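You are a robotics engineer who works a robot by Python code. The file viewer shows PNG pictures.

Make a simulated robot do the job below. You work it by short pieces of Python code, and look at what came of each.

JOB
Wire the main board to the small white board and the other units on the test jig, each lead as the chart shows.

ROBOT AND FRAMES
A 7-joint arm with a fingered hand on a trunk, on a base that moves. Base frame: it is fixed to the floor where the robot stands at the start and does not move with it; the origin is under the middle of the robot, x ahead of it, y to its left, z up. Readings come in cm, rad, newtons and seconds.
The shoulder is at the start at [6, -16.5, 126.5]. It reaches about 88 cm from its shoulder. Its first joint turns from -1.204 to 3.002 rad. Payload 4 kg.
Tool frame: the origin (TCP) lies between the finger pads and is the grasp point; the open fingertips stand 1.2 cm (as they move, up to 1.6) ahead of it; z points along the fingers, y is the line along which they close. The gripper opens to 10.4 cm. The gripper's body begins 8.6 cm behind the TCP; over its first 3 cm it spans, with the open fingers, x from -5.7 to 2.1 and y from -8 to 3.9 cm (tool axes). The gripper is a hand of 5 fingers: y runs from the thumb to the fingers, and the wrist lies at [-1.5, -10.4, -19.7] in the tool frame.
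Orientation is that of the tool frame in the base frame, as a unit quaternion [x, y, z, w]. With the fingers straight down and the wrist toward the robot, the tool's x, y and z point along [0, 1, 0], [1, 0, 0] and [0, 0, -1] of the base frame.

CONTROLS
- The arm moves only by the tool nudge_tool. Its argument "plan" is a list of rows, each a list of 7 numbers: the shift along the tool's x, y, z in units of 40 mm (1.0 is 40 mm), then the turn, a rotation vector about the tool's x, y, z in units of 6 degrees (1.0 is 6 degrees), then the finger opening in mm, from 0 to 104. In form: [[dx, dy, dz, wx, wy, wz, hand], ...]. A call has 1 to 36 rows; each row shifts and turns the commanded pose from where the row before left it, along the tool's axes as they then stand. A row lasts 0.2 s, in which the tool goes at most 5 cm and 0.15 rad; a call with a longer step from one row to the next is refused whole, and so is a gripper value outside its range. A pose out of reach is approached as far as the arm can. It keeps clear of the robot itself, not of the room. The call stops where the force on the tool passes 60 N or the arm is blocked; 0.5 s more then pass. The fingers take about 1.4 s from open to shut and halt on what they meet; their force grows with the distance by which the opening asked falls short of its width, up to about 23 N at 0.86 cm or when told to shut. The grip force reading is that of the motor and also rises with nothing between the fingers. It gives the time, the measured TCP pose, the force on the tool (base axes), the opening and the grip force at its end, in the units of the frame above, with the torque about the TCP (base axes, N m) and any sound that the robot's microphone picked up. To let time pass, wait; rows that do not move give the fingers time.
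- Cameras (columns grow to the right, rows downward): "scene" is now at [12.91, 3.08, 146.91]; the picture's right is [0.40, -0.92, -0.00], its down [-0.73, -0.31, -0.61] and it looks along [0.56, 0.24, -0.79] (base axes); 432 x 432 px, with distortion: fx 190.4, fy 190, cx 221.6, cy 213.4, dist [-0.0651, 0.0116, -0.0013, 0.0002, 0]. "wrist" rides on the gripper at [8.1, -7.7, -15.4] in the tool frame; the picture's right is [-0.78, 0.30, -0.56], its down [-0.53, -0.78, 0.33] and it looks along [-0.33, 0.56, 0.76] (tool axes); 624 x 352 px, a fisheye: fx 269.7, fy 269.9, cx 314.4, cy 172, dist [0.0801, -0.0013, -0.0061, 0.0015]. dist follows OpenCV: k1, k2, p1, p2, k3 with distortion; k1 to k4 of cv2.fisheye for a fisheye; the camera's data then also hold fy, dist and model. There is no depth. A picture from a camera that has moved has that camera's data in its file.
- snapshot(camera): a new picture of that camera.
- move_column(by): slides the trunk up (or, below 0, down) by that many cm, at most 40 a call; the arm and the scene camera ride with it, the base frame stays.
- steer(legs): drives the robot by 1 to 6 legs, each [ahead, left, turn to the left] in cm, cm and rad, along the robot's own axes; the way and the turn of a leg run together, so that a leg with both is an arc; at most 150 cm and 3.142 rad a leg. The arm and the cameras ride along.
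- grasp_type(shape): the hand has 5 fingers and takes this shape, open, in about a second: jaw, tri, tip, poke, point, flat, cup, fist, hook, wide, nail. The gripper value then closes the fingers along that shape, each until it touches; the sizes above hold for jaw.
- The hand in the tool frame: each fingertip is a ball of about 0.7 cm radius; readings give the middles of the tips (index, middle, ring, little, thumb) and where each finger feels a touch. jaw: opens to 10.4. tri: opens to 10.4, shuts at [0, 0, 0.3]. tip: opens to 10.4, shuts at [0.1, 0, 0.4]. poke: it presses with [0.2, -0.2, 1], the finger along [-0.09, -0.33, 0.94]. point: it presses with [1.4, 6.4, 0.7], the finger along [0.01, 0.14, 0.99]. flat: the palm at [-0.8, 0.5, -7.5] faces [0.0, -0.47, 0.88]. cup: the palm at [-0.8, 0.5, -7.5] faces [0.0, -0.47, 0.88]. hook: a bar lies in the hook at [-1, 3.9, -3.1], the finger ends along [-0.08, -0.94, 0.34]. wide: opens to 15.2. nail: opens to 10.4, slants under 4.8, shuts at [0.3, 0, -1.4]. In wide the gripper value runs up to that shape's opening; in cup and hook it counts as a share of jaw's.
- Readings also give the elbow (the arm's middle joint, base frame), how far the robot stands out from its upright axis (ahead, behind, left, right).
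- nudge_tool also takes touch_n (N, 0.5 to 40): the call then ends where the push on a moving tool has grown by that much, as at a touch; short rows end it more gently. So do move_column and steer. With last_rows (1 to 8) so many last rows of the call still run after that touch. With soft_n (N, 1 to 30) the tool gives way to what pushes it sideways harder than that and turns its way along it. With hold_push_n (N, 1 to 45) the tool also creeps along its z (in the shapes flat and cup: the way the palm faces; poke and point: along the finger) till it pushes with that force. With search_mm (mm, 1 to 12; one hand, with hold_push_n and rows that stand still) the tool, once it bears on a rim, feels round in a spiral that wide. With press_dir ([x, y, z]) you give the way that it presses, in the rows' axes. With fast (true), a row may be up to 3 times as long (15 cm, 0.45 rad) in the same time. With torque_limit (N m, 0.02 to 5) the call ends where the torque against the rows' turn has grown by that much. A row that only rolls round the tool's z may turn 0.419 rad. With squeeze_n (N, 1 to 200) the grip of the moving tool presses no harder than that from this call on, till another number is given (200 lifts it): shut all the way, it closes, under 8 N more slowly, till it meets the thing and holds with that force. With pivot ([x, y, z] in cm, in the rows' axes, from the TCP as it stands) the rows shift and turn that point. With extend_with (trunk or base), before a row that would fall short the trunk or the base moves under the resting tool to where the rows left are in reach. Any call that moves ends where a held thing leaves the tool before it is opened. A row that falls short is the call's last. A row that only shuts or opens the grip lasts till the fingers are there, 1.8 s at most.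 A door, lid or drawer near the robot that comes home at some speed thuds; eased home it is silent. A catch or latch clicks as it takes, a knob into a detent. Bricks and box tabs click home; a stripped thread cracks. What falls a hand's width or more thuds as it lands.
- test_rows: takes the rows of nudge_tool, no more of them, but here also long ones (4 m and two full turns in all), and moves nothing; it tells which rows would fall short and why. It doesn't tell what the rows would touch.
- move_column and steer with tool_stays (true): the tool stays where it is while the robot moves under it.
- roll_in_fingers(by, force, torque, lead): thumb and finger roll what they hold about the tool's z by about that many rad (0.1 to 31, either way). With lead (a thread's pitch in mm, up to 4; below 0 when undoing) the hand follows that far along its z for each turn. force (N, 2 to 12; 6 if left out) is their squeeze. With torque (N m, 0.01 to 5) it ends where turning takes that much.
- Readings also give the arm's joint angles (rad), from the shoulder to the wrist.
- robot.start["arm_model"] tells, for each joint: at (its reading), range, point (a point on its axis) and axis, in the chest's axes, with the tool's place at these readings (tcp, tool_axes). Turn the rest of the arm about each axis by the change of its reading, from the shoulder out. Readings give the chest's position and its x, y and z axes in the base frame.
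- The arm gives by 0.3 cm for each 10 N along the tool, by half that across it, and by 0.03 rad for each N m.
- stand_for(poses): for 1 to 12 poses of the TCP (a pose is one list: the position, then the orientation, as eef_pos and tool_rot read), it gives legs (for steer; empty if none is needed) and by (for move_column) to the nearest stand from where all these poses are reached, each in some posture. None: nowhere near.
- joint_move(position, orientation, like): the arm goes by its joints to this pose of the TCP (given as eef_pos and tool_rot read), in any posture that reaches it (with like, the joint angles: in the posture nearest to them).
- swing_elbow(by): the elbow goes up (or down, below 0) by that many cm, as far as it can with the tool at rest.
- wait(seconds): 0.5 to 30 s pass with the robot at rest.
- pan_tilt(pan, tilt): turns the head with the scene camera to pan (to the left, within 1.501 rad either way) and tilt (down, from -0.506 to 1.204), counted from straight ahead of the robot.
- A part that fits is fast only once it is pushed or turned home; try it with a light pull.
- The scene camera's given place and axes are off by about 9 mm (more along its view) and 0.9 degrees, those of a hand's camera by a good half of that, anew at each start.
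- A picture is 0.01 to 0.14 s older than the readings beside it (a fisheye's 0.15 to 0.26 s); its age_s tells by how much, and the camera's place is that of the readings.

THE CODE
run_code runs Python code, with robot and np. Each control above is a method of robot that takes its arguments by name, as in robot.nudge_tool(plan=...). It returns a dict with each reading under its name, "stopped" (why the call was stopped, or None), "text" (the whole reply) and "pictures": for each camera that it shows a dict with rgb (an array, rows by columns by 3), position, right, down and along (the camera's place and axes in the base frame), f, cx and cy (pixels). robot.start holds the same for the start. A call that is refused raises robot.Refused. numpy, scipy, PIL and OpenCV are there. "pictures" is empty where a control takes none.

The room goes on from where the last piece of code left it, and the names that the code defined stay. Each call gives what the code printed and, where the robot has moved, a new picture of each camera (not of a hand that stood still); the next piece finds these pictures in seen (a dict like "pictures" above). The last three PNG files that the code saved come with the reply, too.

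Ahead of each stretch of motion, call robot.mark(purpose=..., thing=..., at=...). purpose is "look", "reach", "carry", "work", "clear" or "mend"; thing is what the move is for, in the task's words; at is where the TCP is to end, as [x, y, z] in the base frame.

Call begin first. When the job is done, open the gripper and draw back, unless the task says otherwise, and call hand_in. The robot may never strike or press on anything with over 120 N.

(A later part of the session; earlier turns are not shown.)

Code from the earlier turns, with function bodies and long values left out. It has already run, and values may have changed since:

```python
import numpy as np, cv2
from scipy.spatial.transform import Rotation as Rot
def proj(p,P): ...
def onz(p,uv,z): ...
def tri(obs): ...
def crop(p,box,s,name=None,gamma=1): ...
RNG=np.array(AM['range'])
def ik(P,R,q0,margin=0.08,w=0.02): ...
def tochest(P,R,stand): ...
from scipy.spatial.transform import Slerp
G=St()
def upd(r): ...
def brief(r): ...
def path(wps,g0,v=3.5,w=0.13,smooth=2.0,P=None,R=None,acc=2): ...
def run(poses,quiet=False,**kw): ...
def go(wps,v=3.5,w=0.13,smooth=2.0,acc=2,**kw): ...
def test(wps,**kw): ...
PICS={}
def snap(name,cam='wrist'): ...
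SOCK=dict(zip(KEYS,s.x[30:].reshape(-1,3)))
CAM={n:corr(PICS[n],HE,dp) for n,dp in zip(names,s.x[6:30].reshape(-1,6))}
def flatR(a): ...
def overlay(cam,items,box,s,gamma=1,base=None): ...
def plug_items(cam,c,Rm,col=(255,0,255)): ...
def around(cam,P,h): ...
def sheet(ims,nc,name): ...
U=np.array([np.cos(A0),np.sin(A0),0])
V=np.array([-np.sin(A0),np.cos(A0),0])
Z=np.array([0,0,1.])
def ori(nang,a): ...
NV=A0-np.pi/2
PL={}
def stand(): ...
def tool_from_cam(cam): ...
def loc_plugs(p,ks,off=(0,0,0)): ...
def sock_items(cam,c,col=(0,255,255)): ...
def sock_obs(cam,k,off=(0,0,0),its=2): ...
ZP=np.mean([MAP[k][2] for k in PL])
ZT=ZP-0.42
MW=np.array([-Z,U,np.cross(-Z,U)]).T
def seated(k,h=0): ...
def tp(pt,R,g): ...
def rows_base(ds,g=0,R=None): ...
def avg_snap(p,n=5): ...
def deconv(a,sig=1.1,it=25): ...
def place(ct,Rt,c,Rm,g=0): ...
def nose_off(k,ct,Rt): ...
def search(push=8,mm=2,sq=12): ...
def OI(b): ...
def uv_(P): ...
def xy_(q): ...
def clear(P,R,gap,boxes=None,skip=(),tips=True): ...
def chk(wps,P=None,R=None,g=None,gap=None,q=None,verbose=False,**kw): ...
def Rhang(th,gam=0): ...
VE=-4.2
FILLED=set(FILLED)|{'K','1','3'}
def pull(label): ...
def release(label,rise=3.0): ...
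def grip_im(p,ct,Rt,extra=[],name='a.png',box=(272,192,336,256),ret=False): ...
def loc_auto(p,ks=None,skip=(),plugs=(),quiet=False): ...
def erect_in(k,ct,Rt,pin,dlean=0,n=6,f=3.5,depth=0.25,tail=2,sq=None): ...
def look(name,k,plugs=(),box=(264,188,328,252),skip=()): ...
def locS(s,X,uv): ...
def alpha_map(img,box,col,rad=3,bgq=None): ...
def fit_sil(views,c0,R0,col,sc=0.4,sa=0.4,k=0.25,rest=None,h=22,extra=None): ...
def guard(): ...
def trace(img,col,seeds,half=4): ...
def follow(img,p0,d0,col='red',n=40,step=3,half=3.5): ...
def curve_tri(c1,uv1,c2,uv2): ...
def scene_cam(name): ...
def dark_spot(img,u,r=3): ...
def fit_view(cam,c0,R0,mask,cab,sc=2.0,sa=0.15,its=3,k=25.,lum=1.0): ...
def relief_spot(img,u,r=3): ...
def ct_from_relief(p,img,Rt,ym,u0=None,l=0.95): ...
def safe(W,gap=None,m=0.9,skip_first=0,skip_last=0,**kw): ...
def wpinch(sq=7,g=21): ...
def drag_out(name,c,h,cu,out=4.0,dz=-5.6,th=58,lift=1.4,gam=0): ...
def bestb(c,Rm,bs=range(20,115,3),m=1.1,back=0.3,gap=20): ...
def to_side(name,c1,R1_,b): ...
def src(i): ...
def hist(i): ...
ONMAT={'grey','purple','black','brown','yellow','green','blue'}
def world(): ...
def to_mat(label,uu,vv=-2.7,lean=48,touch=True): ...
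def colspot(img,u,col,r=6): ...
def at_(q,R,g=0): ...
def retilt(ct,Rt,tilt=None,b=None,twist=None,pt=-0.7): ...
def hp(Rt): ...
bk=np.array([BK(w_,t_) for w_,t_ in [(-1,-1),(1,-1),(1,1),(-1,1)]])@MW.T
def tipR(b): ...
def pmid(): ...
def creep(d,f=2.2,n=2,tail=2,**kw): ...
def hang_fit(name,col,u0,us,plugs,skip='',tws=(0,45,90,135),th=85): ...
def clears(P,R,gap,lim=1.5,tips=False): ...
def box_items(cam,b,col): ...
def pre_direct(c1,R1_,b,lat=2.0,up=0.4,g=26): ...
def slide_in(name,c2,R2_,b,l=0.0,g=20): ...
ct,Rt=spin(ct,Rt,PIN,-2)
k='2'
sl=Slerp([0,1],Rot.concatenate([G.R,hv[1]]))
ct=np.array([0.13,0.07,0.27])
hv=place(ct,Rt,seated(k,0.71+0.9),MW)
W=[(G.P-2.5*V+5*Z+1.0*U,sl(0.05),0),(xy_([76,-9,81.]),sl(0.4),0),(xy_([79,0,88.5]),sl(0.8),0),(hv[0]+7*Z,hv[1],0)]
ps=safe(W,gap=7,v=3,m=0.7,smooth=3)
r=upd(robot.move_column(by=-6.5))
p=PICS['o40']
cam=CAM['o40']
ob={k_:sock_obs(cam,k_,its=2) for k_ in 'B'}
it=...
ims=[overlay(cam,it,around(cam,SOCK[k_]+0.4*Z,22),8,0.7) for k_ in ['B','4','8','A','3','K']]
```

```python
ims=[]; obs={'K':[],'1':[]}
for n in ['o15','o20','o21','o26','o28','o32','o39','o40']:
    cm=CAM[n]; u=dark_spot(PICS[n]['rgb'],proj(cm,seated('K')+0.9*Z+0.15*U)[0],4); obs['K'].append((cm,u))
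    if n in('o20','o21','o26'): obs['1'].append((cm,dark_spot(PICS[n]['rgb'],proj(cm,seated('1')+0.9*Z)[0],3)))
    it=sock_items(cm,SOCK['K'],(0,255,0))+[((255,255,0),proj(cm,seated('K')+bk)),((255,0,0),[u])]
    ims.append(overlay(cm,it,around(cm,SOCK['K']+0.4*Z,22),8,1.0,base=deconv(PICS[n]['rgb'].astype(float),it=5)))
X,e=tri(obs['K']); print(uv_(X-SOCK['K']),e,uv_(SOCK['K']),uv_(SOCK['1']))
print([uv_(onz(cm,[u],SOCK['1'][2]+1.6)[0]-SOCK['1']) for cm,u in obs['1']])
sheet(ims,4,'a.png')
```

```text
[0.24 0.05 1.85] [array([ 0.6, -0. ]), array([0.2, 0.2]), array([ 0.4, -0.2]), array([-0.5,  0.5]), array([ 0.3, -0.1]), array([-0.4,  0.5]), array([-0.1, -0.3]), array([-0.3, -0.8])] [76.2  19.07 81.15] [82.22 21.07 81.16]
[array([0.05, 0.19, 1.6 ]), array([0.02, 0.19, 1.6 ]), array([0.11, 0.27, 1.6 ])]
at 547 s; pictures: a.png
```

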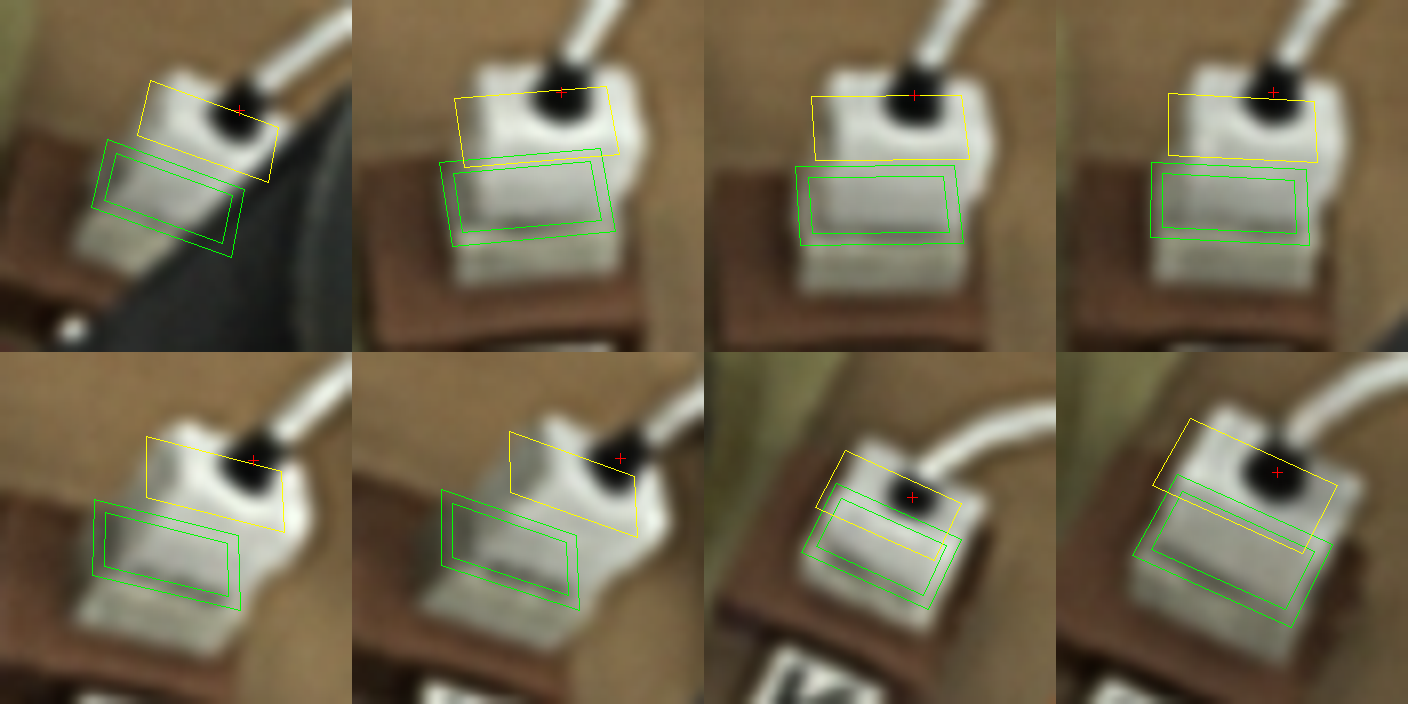

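```python
ct=ct+np.array([0.02,0.0,0]); w1=place(ct,Rt,seated(k,0.71+0.3),MW)
robot.mark(purpose="work",thing="orange lead, plug into socket 2",at=place(ct,Rt,seated(k),MW)[0].tolist())
r=go([w1],v=0.6,acc=1,squeeze_n=10); print(r['fingertips'])
p=snap('tmp'); p=look('o41',k,plugs=['yellow'],box=(272,192,336,256))
```

```text
t 547.7 | eef_pos [81.31, 20.36, 83.19] | tool_rot [-0.012, 0.99, 0.004, -0.141] | wrist_force [0.8, 0.1, -0.6] | wrist_torque [-0.01, -0.02, 0.0] | finger_gap 0.68 | grip_force 10.2 | joint angles [1.424, 0.744, -2.478, 1.475, 2.784, 0.305, -0.452] | elbow [99.59, -3.33, 129.02]
   >> None ['touch: [[0.24, 0.47, 0.28], -, -, -, [0.12, -0.49, 0.24]]', "joints allow a turn about the tool's z of: [0.0, -0.349]"]
   err [-0.26  0.02  0.12] [ 0.34  0.03 -0.  ]
[[0.27, 0.91, 0.39], [-0.78, -0.18, -5.91], [-2.51, -0.47, -6.67], [-3.57, -0.53, -7.07], [0.07, -1.03, 0.34]]
loc d [0.14 0.   0.05] {'B': 0.1, 'yellow': 0.1}
nose [-0.03 -0.06  0.39] pinch over socket [-0.06 -0.15  1.8 ]
at 548 s; pictures: scene, wrist, a.png
```

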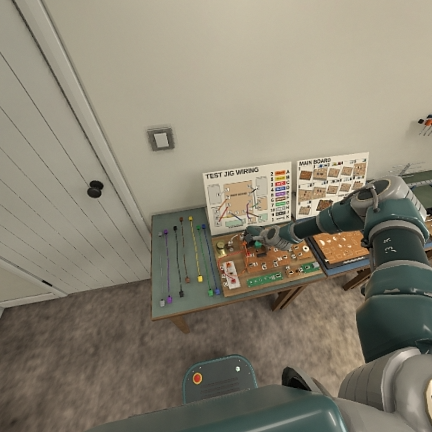

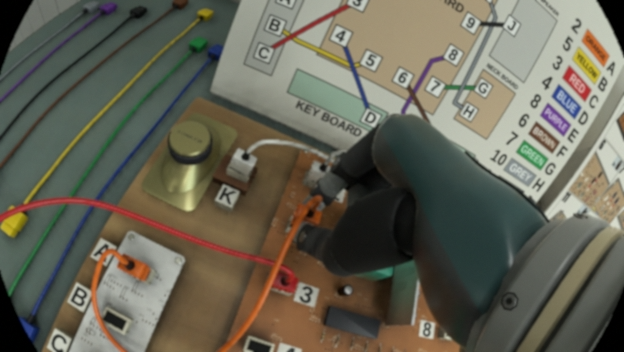

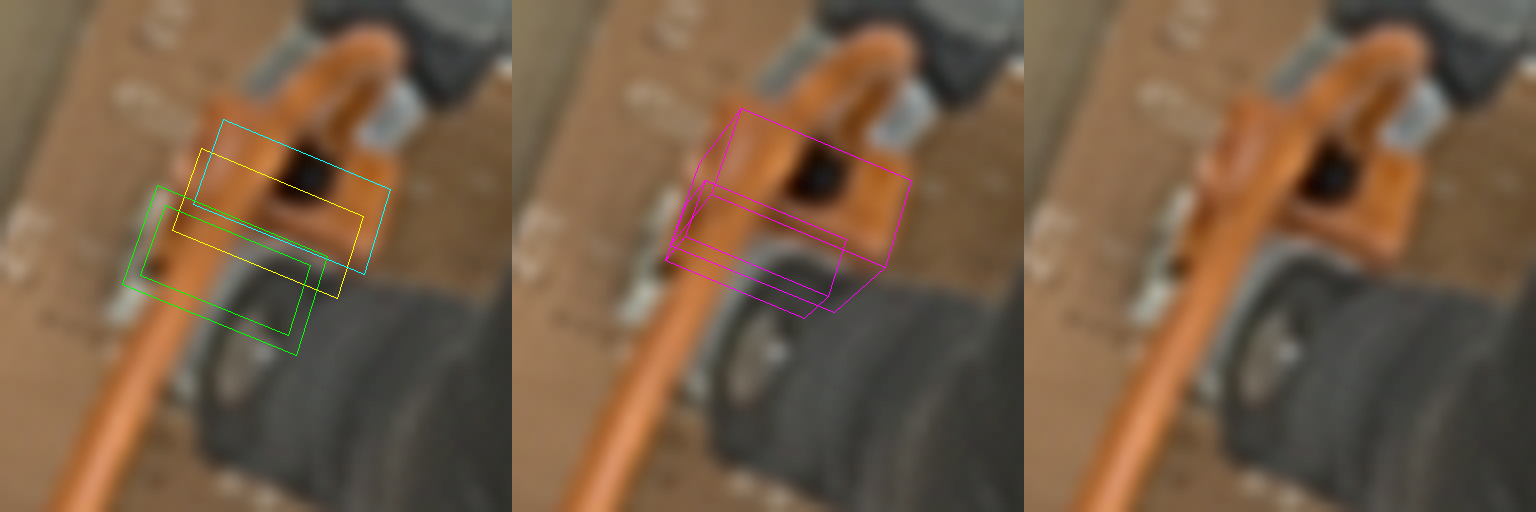

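```python
G.R=Rot.from_quat(G.r['tool_rot'])
r=upd(robot.nudge_tool(plan=rows_base([0.07*U+0.11*V-0.05*Z]+[-0.08*Z]*10),touch_n=2.5)); brief(r)
p=snap('tmp'); p=look('o42',k,plugs=['yellow'],box=(272,192,336,256))
```

```text
t 550.6 | eef_pos [81.41, 20.36, 82.38] | tool_rot [-0.012, 0.99, 0.004, -0.141] | wrist_force [-0.1, 0.2, 0.0] | wrist_torque [0.02, 0.03, -0.05] | finger_gap 0.67 | grip_force 10.9 | joint angles [1.396, 0.737, -2.459, 1.445, 2.766, 0.297, -0.443] | elbow [98.98, -3.47, 128.41]
   >> stopped in row 11: the force on the tool changed by as much as was asked; the commanded pose now lies on the row's line, as far along as the tool got ['touch: [[0.19, 0.42, 0.24], -, -, -, [0.18, -0.51, 0.28]]', "joints allow a turn about the tool's z of: [0.0, -0.175]", "stopped in row 11: the force on the tool changed by as much as was asked; the commanded pose now lies on the row's line, as far along as the tool got"]
loc d [0.23 0.16 0.36] {'B': 0.2, 'yellow': 0.3}
nose [ 0.02  0.25 -0.1 ] pinch over socket [-0.01  0.12  1.3 ]
at 551 s; pictures: scene, wrist, a.png
```

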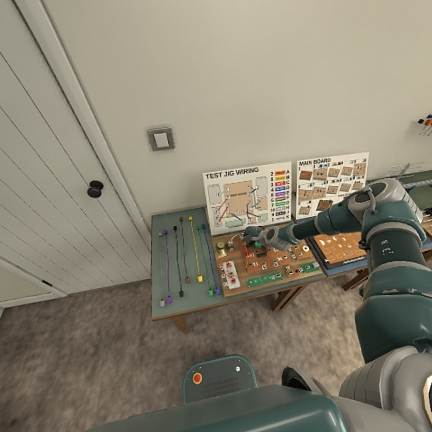

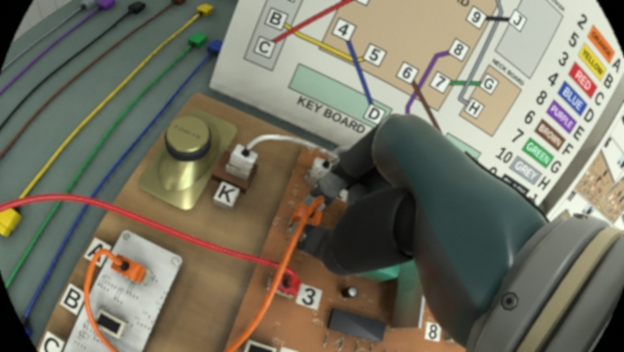

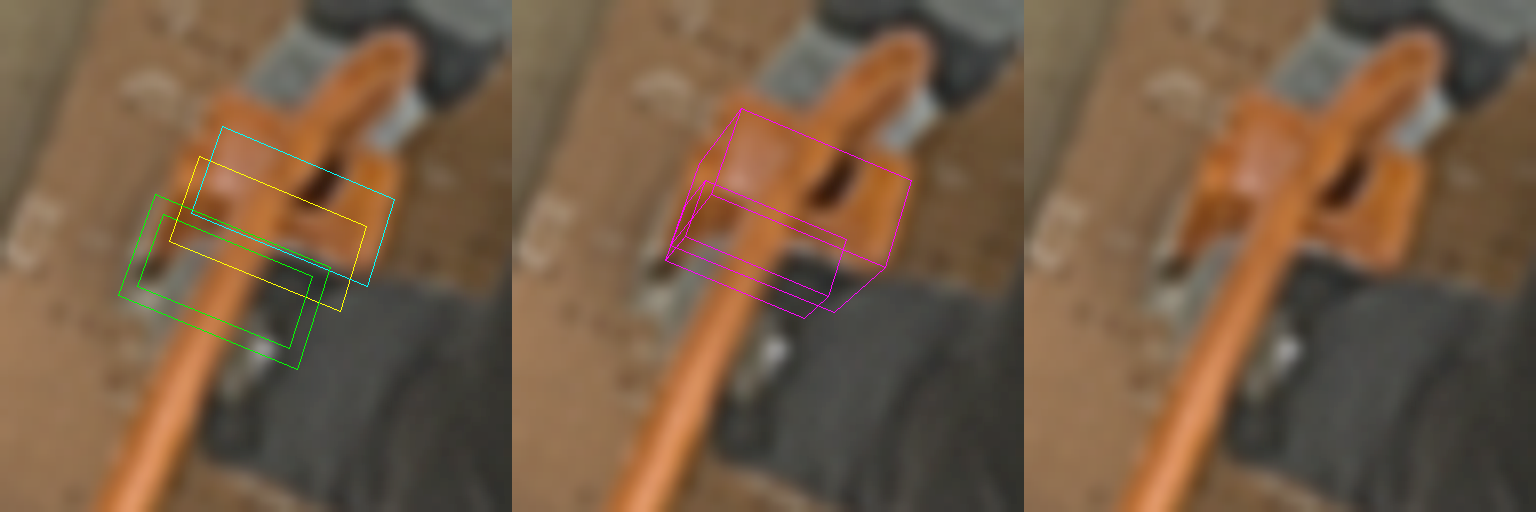

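```python
G.R=Rot.from_quat(G.r['tool_rot'])
r=upd(robot.nudge_tool(plan=rows_base([-0.1*V+0.1*Z,-0.12*V,0*Z]))); brief(r)
p=snap('tmp'); p=look('o43',k,plugs=['yellow'],box=(272,192,336,256))
```

```text
t 551.3 | eef_pos [81.42, 20.22, 82.51] | tool_rot [-0.012, 0.99, 0.004, -0.141] | wrist_force [1.2, 2.0, -0.3] | wrist_torque [0.09, -0.01, -0.04] | finger_gap 0.68 | grip_force 10.4 | joint angles [1.4, 0.742, -2.463, 1.457, 2.766, 0.305, -0.445] | elbow [99.41, -3.62, 128.12]
   >> None ['touch: [[0.13, 0.46, 0.43], -, -, -, [0.18, -0.45, 0.27]]', "joints allow a turn about the tool's z of: [0.0, -0.175]"]
loc d [0.08 0.14 0.26] {'B': 0.1, 'yellow': 0.2}
nose [ 0.03  0.07 -0.07] pinch over socket [ 0.   -0.01  1.24]
at 551 s; pictures: scene, wrist, a.png
```

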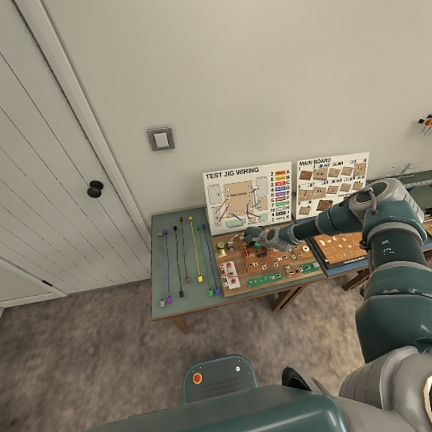

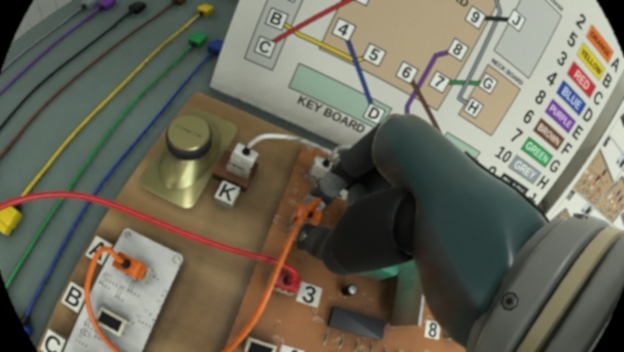

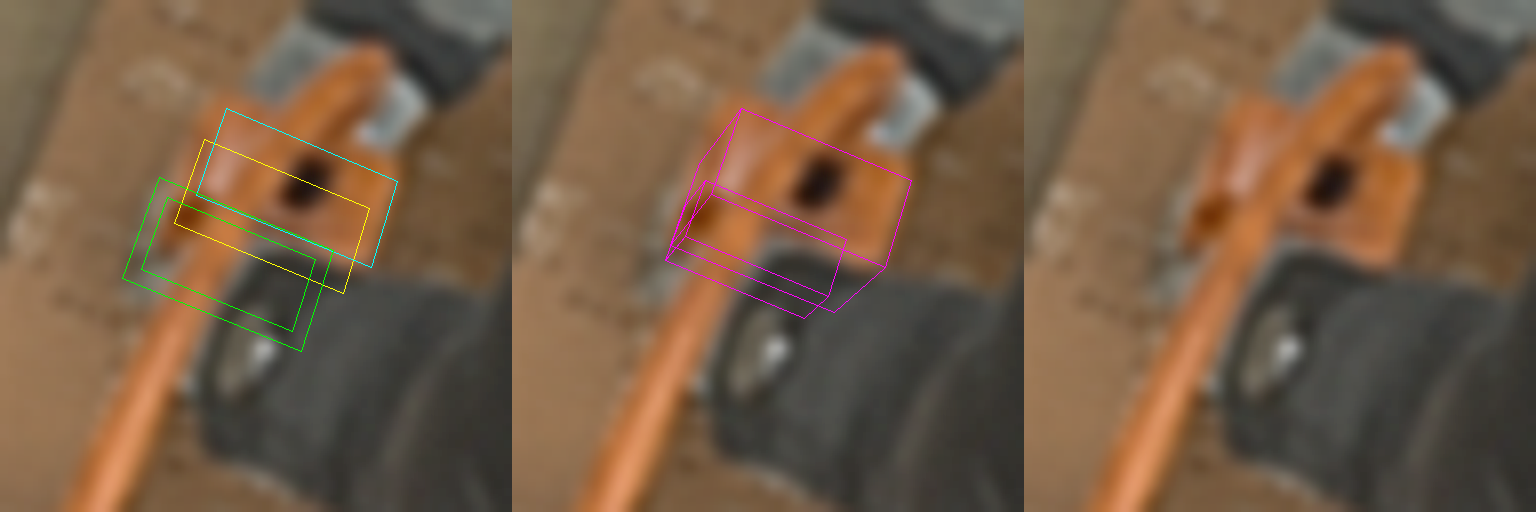

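```python
G.R=Rot.from_quat(G.r['tool_rot'])
r=search(12,2.5,13)
p=snap('tmp'); p=look('o44',k,plugs=['yellow'],box=(272,192,336,256))
```

```text
t 556.5 | eef_pos [81.63, 20.41, 81.67] | tool_rot [-0.012, 0.989, -0.006, -0.151] | wrist_force [-0.7, 0.1, 3.1] | wrist_torque [0.01, 0.03, -0.02] | finger_gap 0.62 | grip_force 12.8 | joint angles [1.36, 0.744, -2.419, 1.403, 2.728, 0.243, -0.417] | elbow [99.35, -3.76, 127.25]
   >> stopped in row 6: it sank and bears again, or is held from two sides; the commanded pose is now the measured one ['mean force: [0.15, 1.7, 5.48]', 'touch: [[0.14, 0.47, 0.36], -, -, -, [0.04, -0.53, 0.26]]', "joints allow a turn about the tool's z of: [0.0, -0.175]", 'the tool went since the first touch: [0.1, 0.12, -0.57]', 'heard: snap', 'stopped in row 6: it sank and bears again, or is held from two sides; the commanded pose is now the measured one']
[[0.02, 0.88, 0.43], [-0.78, -0.18, -5.91], [-2.51, -0.47, -6.67], [-3.57, -0.53, -7.07], [0.03, -0.96, 0.25]]
loc d [0.1  0.03 0.14] {'B': 0.1, 'yellow': 0.2}
nose [ 0.12  0.11 -1.07] pinch over socket [0.2  0.03 0.26]
at 557 s; pictures: scene, wrist, a.png
```

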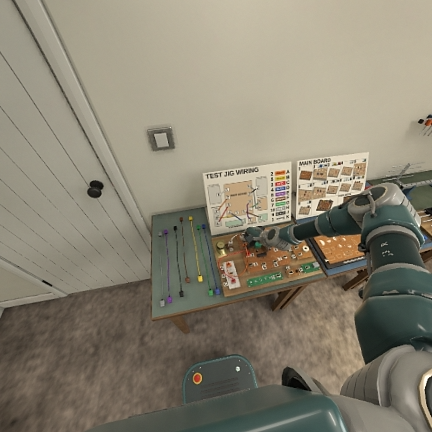

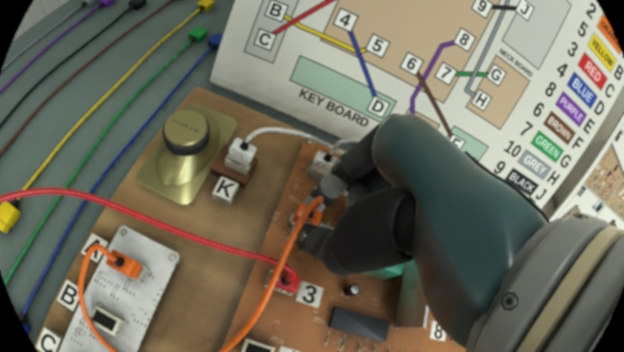

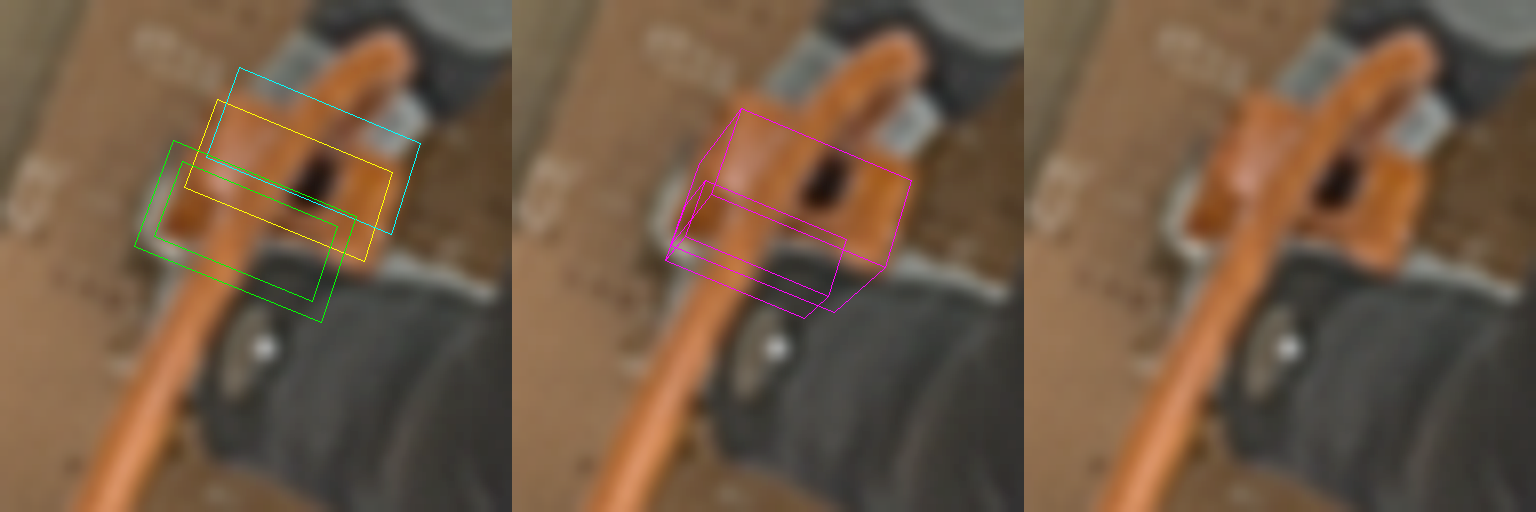

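```python
FILLED.add('2'); G.R=Rot.from_quat(G.r['tool_rot']); G.P=np.array(G.r['eef_pos'])
r=pull('orange lead, plug in socket 2')
print(RNG.T, stand())
sd0=stand(); QN=np.array([0.3,0.7,-0.9,1.5,0.4,-0.6,1.1])
def reachN(P,R,sd,q0=QN):
    q,e=ik(*tochest(np.array(P,float),R.as_matrix(),sd),q0,margin=0.05); return round(float(e),1),q
for up in (0,3.5,6.5):
    sd=(sd0[0],sd0[1],sd0[2],sd0[3]+up); print('up',up)
    for ln in (0,10,20,33):
        print(ln,[(n,reachN(tp(PL[n][0]+0.4*Z,ori(NV,ln),0)[0],ori(NV,ln),sd,np.array([0.5,0.5,-1,1,1,-0.5,-0.5]))[0]) for n in ONMAT])
    print([(k_,reachN(tp(SOCK[k_]+0.3*Z,OI(20),0)[0],OI(20),sd)[0]) for k_ in ('J','10','G','H')])
```

```text
t 557.7 | eef_pos [81.66, 20.48, 81.8] | tool_rot [-0.011, 0.988, -0.007, -0.151] | wrist_force [-2.4, 1.7, -4.5] | wrist_torque [0.02, -0.01, 0.03] | finger_gap 0.58 | grip_force 12.7 | joint angles [1.368, 0.745, -2.428, 1.414, 2.731, 0.25, -0.419] | elbow [99.67, -3.84, 127.65]
   >> None ['touch: [[0.1, 0.54, 0.41], -, -, -, [0.07, -0.51, 0.33]]', "joints allow a turn about the tool's z of: [0.0, -0.175]"]
[[-1.15 -0.4  -2.57  0.03 -2.86 -2.01 -3.  ]
 [ 2.97  2.57  2.57  2.51  2.86  2.01  3.  ]] (61.51, -34.58, np.float64(1.5829969415066965), 134.24)
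up 0
0 [('black', 0.0), ('yellow', 0.0), ('brown', 0.0), ('purple', 0.0), ('blue', 0.0), ('green', 0.0), ('grey', 0.0)]
10 [('black', 0.0), ('yellow', 0.0), ('brown', 0.0), ('purple', 0.0), ('blue', 0.0), ('green', 0.0), ('grey', 0.0)]
20 [('black', 0.0), ('yellow', 0.0), ('brown', 0.0), ('purple', 0.0), ('blue', 0.0), ('green', 0.0), ('grey', 0.0)]
33 [('black', 0.0), ('yellow', 0.0), ('brown', 0.2), ('purple', 0.0), ('blue', 0.0), ('green', 0.0), ('grey', 0.0)]
[('J', 0.0), ('10', 0.0), ('G', 0.0), ('H', 0.0)]
up 3.5
0 [('black', 0.0), ('yellow', 0.0), ('brown', 0.0), ('purple', 0.0), ('blue', 0.0), ('green', 0.0), ('grey', 0.0)]
10 [('black', 0.0), ('yellow', 0.0), ('brown', 0.0), ('purple', 0.0), ('blue', 0.0), ('green', 0.0), ('grey', 0.0)]
20 [('black', 0.0), ('yellow', 0.0), ('brown', 0.0), ('purple', 0.0), ('blue', 0.0), ('green', 0.0), ('grey', 0.0)]
33 [('black', 0.0), ('yellow', 1.0), ('brown', 2.0), ('purple', 0.0), ('blue', 0.0), ('green', 0.0), ('grey', 0.0)]
[('J', 0.5), ('10', 0.0), ('G', 0.0), ('H', 0.0)]
up 6.5
0 [('black', 0.0), ('yellow', 0.0), ('brown', 0.0), ('purple', 0.0), ('blue', 0.0), ('green', 0.0), ('grey', 0.0)]
10 [('black', 0.0), ('yellow', 0.0), ('brown', 0.0), ('purple', 0.0), ('blue', 0.0), ('green', 0.0), ('grey', 0.0)]
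20 [('black', 0.0), ('yellow', 0.0), ('brown', 0.0), ('purple', 0.0), ('blue', 0.0), ('green', 0.0), ('grey', 0.0)]
33 [('black', 0.9), ('yellow', 2.6), ('brown', 3.5), ('purple', 1.1), ('blue', 0.0), ('green', 0.0), ('grey', 1.3)]
[('J', 2.0), ('10', 0.3), ('G', 0.0), ('H', 0.0)]
at 558 s; pictures: scene, wrist
```

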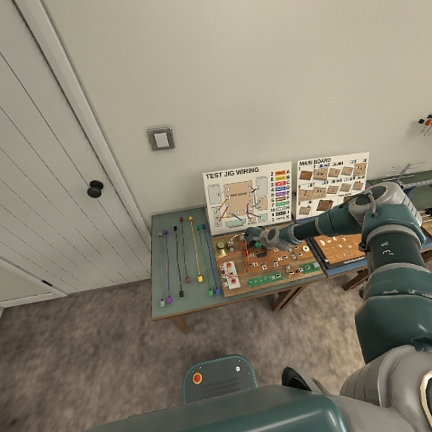

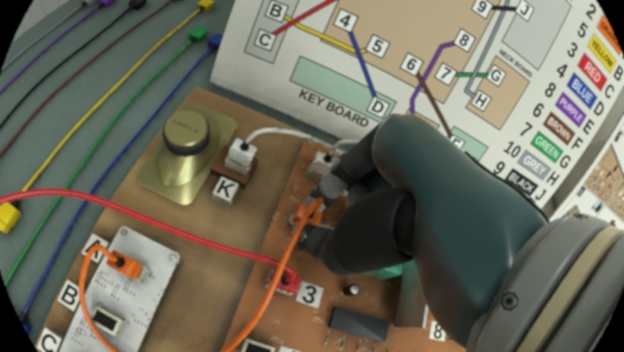

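```python
G.P,G.R=np.array(G.r['eef_pos']),Rot.from_quat(G.r['tool_rot'])
W=[(G.P+2.2*Z+0.3*U,G.R,16),(G.P+4.5*Z+1.6*U-0.5*V,G.R,18)]
G.g=15; ps=safe(W,m=0.3,skip_first=1,v=2); G.g=0
if ps:
    r=run(release('orange lead, plug in socket 2'),quiet=True)
    robot.mark(purpose="clear",thing="orange lead, plug in socket 2",at=(W[-1][0]+6.5*Z).tolist())
    r=run(ps); r=upd(robot.move_column(by=6.5)); brief(r)
    s=snap('s41','scene'); crop(s,(200,220,320,310),10,'a.png',gamma=0.8)
    name='yellow'; c,h=PL[name]; R1=ori(h,18); hov=tp(c+np.array([0,0.6,2.2]),R1,23); sl=Slerp([0,1],Rot.concatenate([G.R,R1]))
    W=[(np.array([76,12,96.]),sl(0.3),20),(np.array([63,10,90.]),sl(0.9),23),hov]; print(test(W)); chk(W)
```

```text
rows 5 clear [-0.02, 0.05, 1.0, 1.99, 2.36] every row is in reach NOT RUN
at 558 s; pictures: scene, wrist
```

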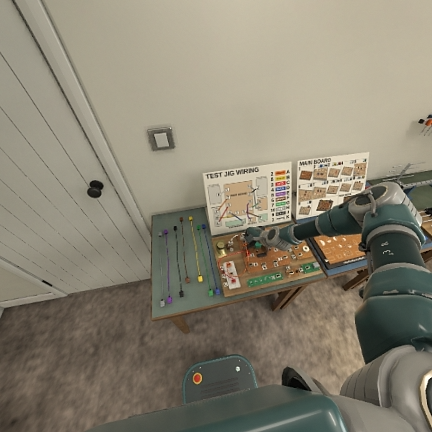

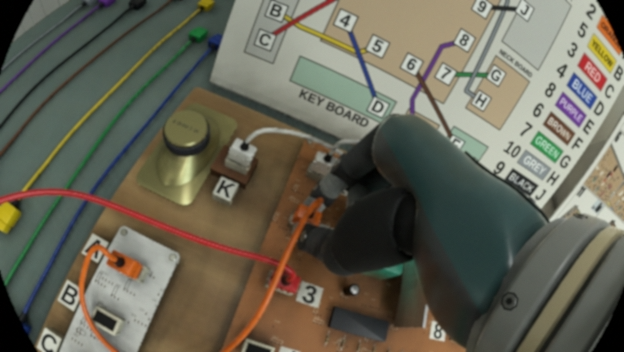

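```python
G.g=15; ps=safe(W,m=0.3,skip_first=2,v=2); G.g=0
if ps:
    r=run(release('orange lead, plug in socket 2'),quiet=True)
    robot.mark(purpose="clear",thing="orange lead, plug in socket 2",at=(W[-1][0]+6.5*Z).tolist())
    r=run(ps); r=upd(robot.move_column(by=6.5)); brief(r)
    s=snap('s41','scene'); crop(s,(200,220,320,310),10,'a.png',gamma=0.8)
    name='yellow'; c,h=PL[name]; R1=ori(h,18); hov=tp(c+np.array([0,0.6,2.2]),R1,23); sl=Slerp([0,1],Rot.concatenate([G.R,R1]))
    W=[(np.array([76,12,96.]),sl(0.3),20),(np.array([63,10,90.]),sl(0.9),23),hov]; print(test(W)); chk(W)
```

```text
rows 5 clear [-0.02, 0.05, 1.0, 1.99, 2.36] every row is in reach OK
t 561.3 | eef_pos [83.22, 20.0, 86.57] | tool_rot [-0.012, 0.989, -0.006, -0.151] | wrist_force [0.3, 1.0, 0.3] | wrist_torque [0.01, 0.01, -0.03] | finger_gap 1.78 | grip_force 0.0 | joint angles [1.55, 0.803, -2.55, 1.546, 2.786, 0.243, -0.44] | elbow [101.01, -4.47, 131.92]
   >> None ["joints allow a turn about the tool's z of: [0.0, -1.92]"]
   err [-0.06 -0.06  0.27] [ 0.13 -0.02  0.09]
t 562.6 | eef_pos [83.25, 20.17, 93.09] | tool_rot [-0.012, 0.989, -0.006, -0.151] | wrist_force [0.4, 0.2, -0.1] | wrist_torque [0.01, 0.02, -0.04] | finger_gap 1.79 | grip_force 0.0 | joint angles [1.55, 0.801, -2.552, 1.546, 2.78, 0.244, -0.433] | elbow [101.0, -4.33, 138.55]
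every row is in reach
fingertips at the last pose, as now bent (base frame): [[58.3, 10.6, 80.6], [60.2, 13.1, 85.2], [60.5, 14.9, 85.4], [60.6, 16.2, 85.8], [61.5, 10.7, 80.7]]
rows 16 clear [7.61, 9, 9, 9, 9, 9, 9, 9, 8.7, 8.36, 8.38, 8.33, 7.33, 4.21, 1.94, 1.15] min (1.15, 'Pyellow', [0.0, -2.0, 0.4]) arm (11.9, 'spk1') ik 0.0 margin 0.05 q [ 0.99  0.19 -1.98  0.68  2.51 -0.91 -1.52]
at 563 s; pictures: scene, wrist, a.png
```

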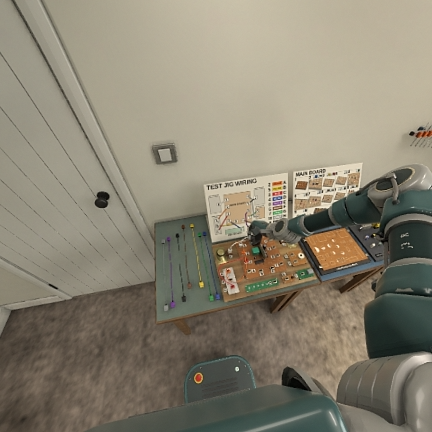

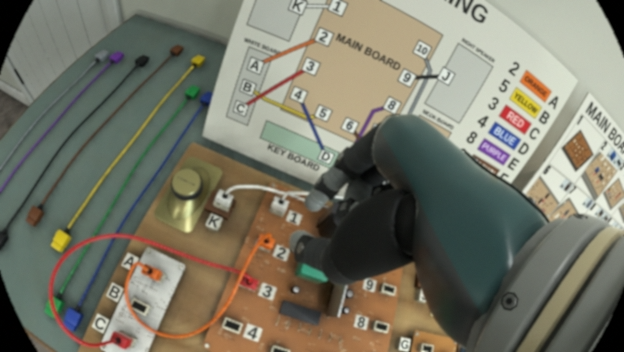

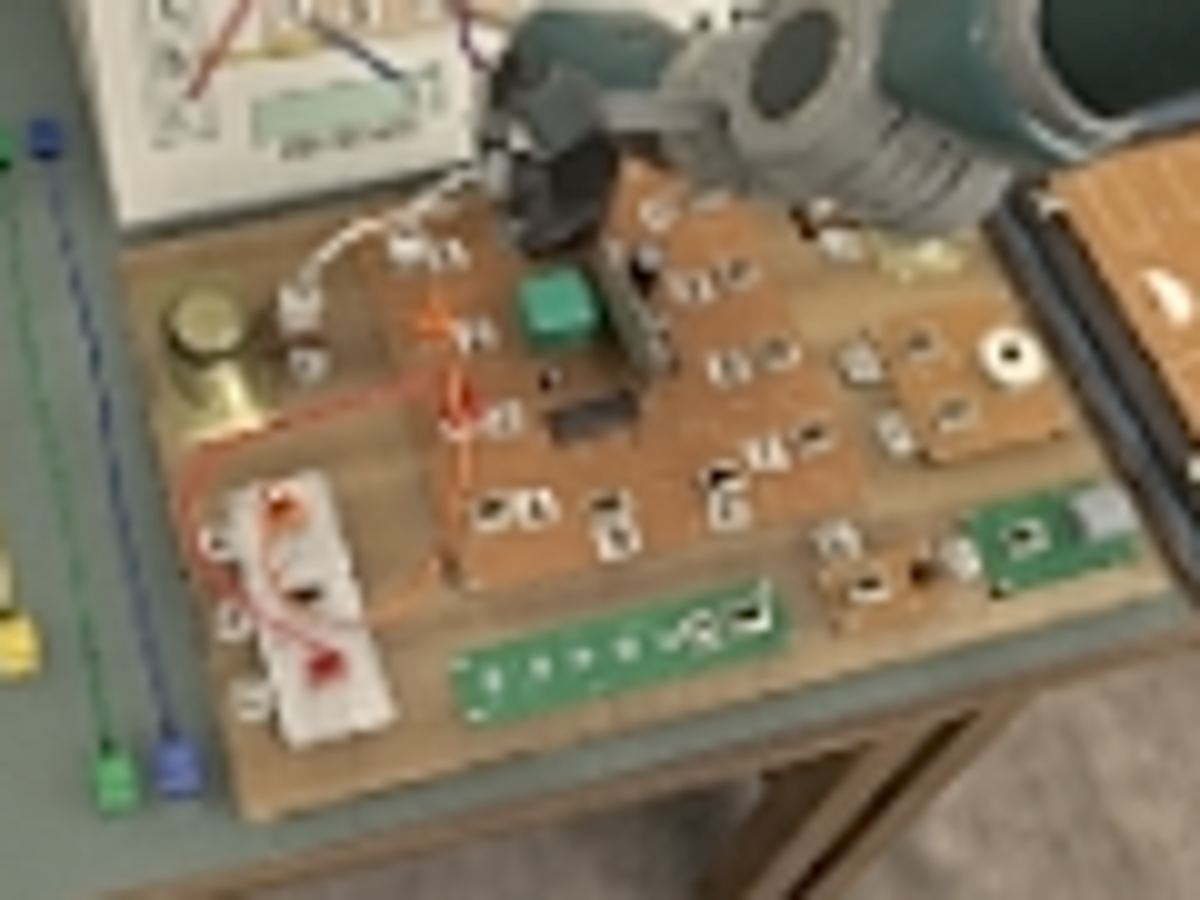

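```python
ps=safe(W,m=0.9)
if ps:
    robot.mark(purpose="reach",thing="yellow lead, near plug",at=tp(c+0.45*Z,R1,0)[0].tolist())
    r=run(ps)
    p=snap('tmp'); p=snap('y1'); cam,ob=loc_plugs(p,['yellow','brown','black']); CAM['y1']=cam
    print('tool by cam',tool_from_cam(cam)[0]-G.P,{k_:(proj(cam,PL[k_][0])[0]-ob[k_]).round(1) for k_ in ob})
    overlay(cam,sum([plug_items(cam,PL[k_][0],flatR(PL[k_][1])) for k_ in ob],[]),(180,100,400,290),4).save('a.png')
```

```text
rows 16 clear [7.61, 9, 9, 9, 9, 9, 9, 9, 8.7, 8.36, 8.38, 8.33, 7.33, 4.21, 1.94, 1.15] every row is in reach OK
t 566.4 | eef_pos [60.03, 10.68, 81.03] | tool_rot [0.71, -0.687, 0.114, 0.108] | wrist_force [0.1, 0.4, 0.2] | wrist_torque [-0.02, 0.01, 0.0] | finger_gap 2.31 | grip_force 0.1 | joint angles [0.939, 0.22, -1.827, 0.703, 2.323, -0.925, -1.456] | elbow [83.04, -2.24, 120.53]
   >> None ["joints allow a turn about the tool's z of: [0.698, -0.175]"]
   err [ 0.06 -0.2  -0.08] [-0.06 -0.19 -0.14]
loc n 3 d [ 0.06 -0.04  0.19] [-0.01  0.    0.06]
tool by cam [ 0.11 -0.11  0.1 ] {'yellow': array([ 0.2, -0. ]), 'brown': array([5.5, 2.5]), 'black': array([-0.6, -0.2])}
at 566 s; pictures: scene, wrist, a.png
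```

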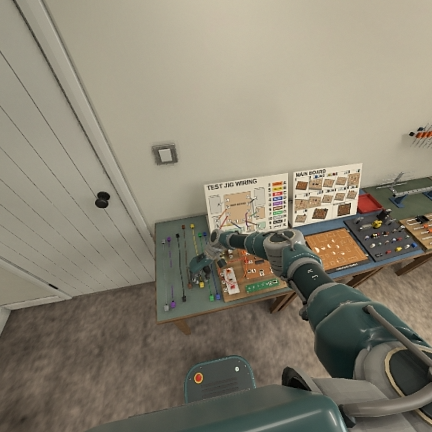

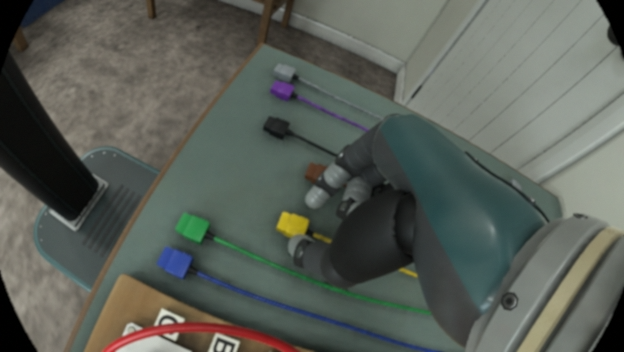

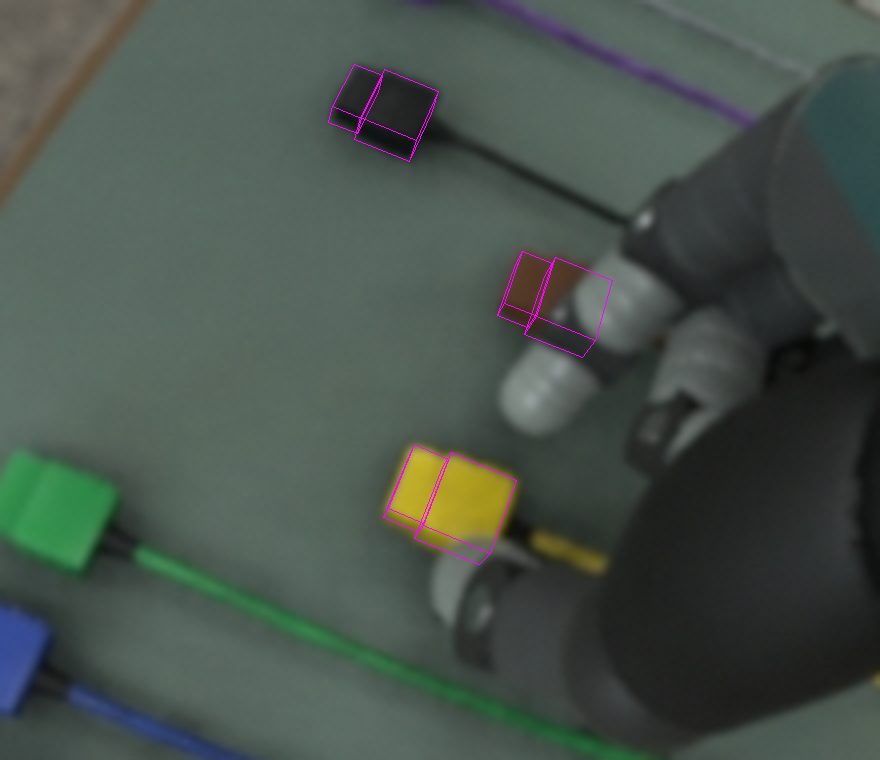

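```python
cam,ob=loc_plugs(p,['yellow','green','blue','black']); G.P,G.R=tool_from_cam(cam)
def hang_W(ct,Rt,c,h,cu,dz=-14.2,out=5.0,th=52,lift=1.5,gam=0):
    q=uv_(c); W=[place(ct,Rt,c-1.5*V+lift*Z,flatR(h))]
    W+=[place(ct,Rt,xy_([(cu+q[0])/2,VE+0.3,ZP+lift]),Rhang(8,gam)),place(ct,Rt,xy_([cu,VE-4.6,ZP-1.0]),Rhang(th*0.55,gam)),place(ct,Rt,xy_([cu,VE-out-0.8,ZP-6]),Rhang(th*0.9,gam)),place(ct,Rt,xy_([cu,VE-out,ZP+dz]),Rhang(th,gam))]
    return W
w0=tp(c+0.35*Z,R1,14); ct=R1.inv().apply(c-w0[0]); Rt=R1.inv().as_matrix()@flatR(h)
ONMAT.discard('yellow')
W=hang_W(ct,Rt,c,h,59.8); q=chk([w0]+W,gap=16,v=3); print(test([w0]+W))
chg=xy_([59.8,VE-2.4,ZT-14.5]); pre,Rg,wv=pre_direct(chg,Rhang(89),28,lat=2.3); print(clear(*pre),clear(*tp(chg,Rg,20)))
```

```text
loc n 4 d [-0.04 -0.04  0.04] [-0.02  0.03  0.07]
rows 15 clear [0.93, 1.04, 1.28, 0.79, 1.06, 0.99, 1.36, 2.69, 3.62, 3.62, 3.41, 3.65, 3.7, 4.45, 4.79] min (0.79, 'Pgreen', [0.0, -1.6, 0.4]) arm (10.5, 'slab') ik 0.0 margin 0.44 q [-0.    0.3  -1.07  0.95 -0.03  0.16 -0.63]
every row is in reach
fingertips at the last pose, as now bent (base frame): [[58.3, -6.5, 64.5], [60.6, -8.5, 69.2], [60.8, -7.6, 70.8], [61.0, -7.1, 72.0], [62.0, -6.4, 64.6]]
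(1.26, 'slab', [0.7, 1.2, -8.5]) (1.61, 'slab', [0.6, 0.4, -9.0])
at 566 s; pictures: scene, wrist
```

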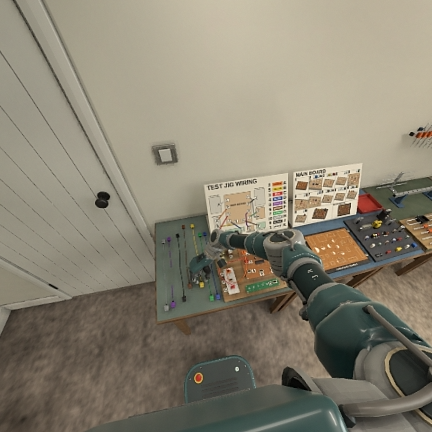

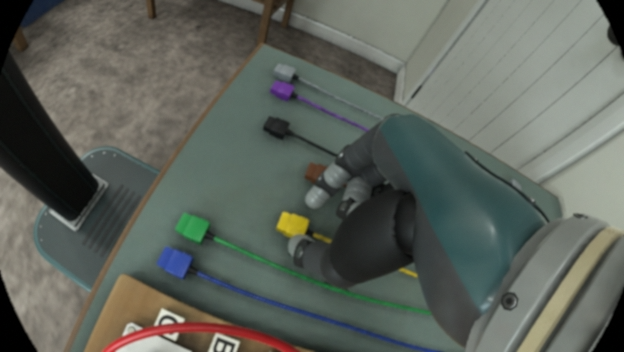

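```python
def pick_hang(name,c,h,R1,cu,**kw):
    cc=c-0.1*U
    r=go([tp(cc+np.array([0,0.2,1.3]),R1,21),tp(cc+0.7*Z,R1,21)],v=1.5,smooth=1,quiet=True)
    r=wpinch()
    if not 0.8<G.gap<1.7: print('bad pinch'); return None
    ct=G.R.inv().apply(c-G.P); Rt=G.R.inv().as_matrix()@flatR(h); W=hang_W(ct,Rt,c,h,cu,**kw)
    ps=safe(W,gap=14,m=0.5,skip_first=2,v=2.6)
    if not ps: return None
    robot.mark(purpose="carry",thing=name+" lead, near plug, over the bench edge for a broad grip",at=W[-1][0].tolist())
    return run(ps)
r=pick_hang(name,c,h,R1,59.8)
p=snap('tmp'); p=snap('y2'); s=snap('sy2','scene'); sheet([crop(p,(230,150,390,290),5,gamma=0.8),crop(s,(150,215,260,345),6,gamma=0.8)],2,'a.png')
```

```text
touch [59.66, 10.59, 79.33] [0.1, 0.0, 0.6] [None, None, None, None, None]
pinch 0.99 6.8 [[0.02, 0.7, 0.42], None, None, None, [-0.11, -1.09, 0.49]]
rows 15 clear [0.4, 1.06, 1.45, 1.09, 1.41, 1.01, 1.37, 2.72, 3.56, 3.49, 3.31, 3.47, 3.51, 4.2, 4.51] every row is in reach OK
t 574.4 | eef_pos [59.84, -6.9, 65.15] | tool_rot [0.691, -0.66, -0.211, -0.203] | wrist_force [0.1, 0.2, -0.7] | wrist_torque [-0.02, 0.01, 0.01] | finger_gap 0.97 | grip_force 7.2 | joint angles [0.464, 0.281, -2.147, 0.965, 1.806, 0.552, -1.569] | elbow [84.89, -15.2, 110.5]
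   >> None ['touch: [[0.1, 0.78, 0.44], -, -, -, [0.03, -0.77, 0.39]]', "joints allow a turn about the tool's z of: [1.222, -0.698]"]
   err [-0.   -0.19 -0.  ] [ 0.21  0.34 -0.22]
at 574 s; pictures: scene, wrist, a.png
```

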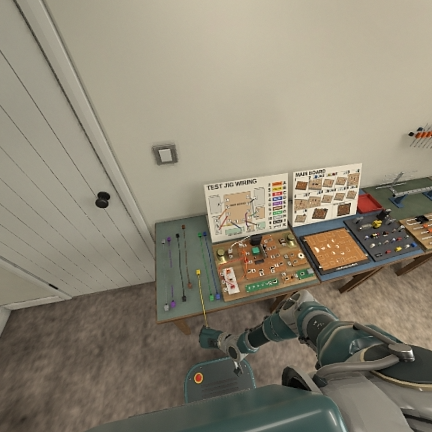

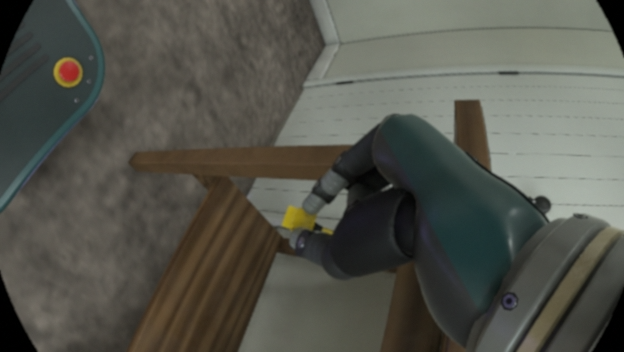

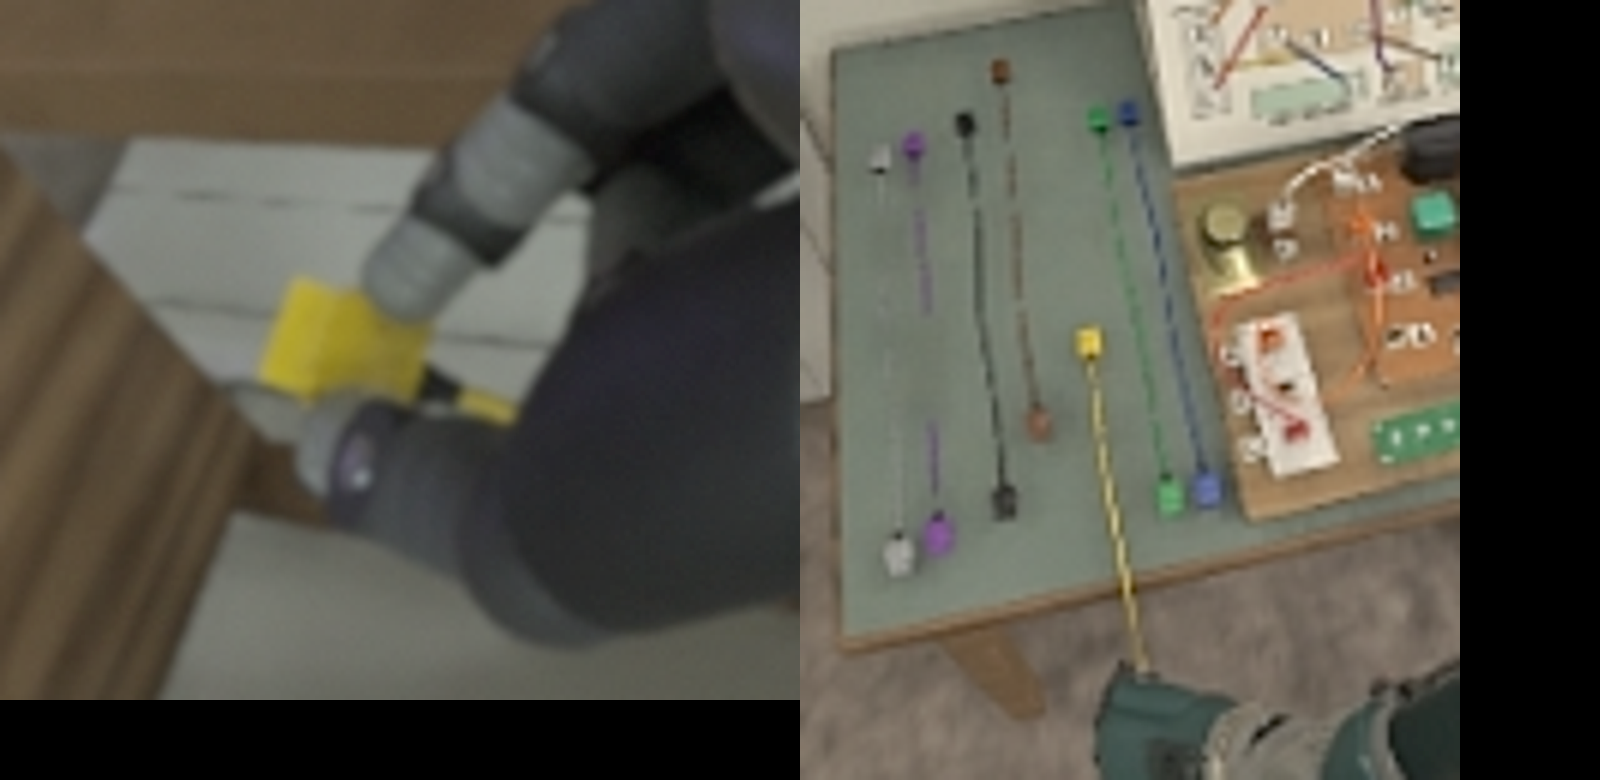

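```python
s=scene_cam('sy2'); uf=colspot(s['rgb'],(198,272),'yellow',3); print('far plug',uv_(onz(s,[uf],78.6)))
w=(G.P+1.3*V-0.3*Z,G.R,0); print(clear(w[0],w[1],28))
r=run(path([w],0,v=1.0,acc=1)+[(w[0],w[1],30)]); 
p=snap('tmp'); p=snap('y3'); s=scene_cam('sy3'); uf=colspot(s['rgb'],(198,272),'yellow',3); print('far plug',uv_(onz(s,[uf],78.6)))
sheet([crop(p,(230,150,390,290),5,gamma=0.8),crop(s,(150,215,260,345),6,gamma=0.8)],2,'a.png')
```

```text
scene shift [-0.4 -0.4]
far plug [[59.97 12.92 78.6 ]]
(3.66, 'slab', [-4.2, 2.0, -8.0])
t 576.6 | eef_pos [59.74, -5.54, 64.74] | tool_rot [0.691, -0.66, -0.211, -0.204] | wrist_force [-0.2, 0.1, 0.2] | wrist_torque [0.02, 0.03, 0.03] | finger_gap 2.67 | grip_force 0.0 | joint angles [0.475, 0.262, -2.149, 0.922, 1.772, 0.532, -1.511] | elbow [84.52, -14.56, 110.91]
   >> None ["joints allow a turn about the tool's z of: [1.222, -0.698]"]
   err [-0.04  0.06 -0.11] [ 0.08 -0.08 -0.02]
scene shift [-0.4 -0.4]
far plug [[59.97 12.93 78.6 ]]
at 577 s; pictures: scene, wrist, a.png
```

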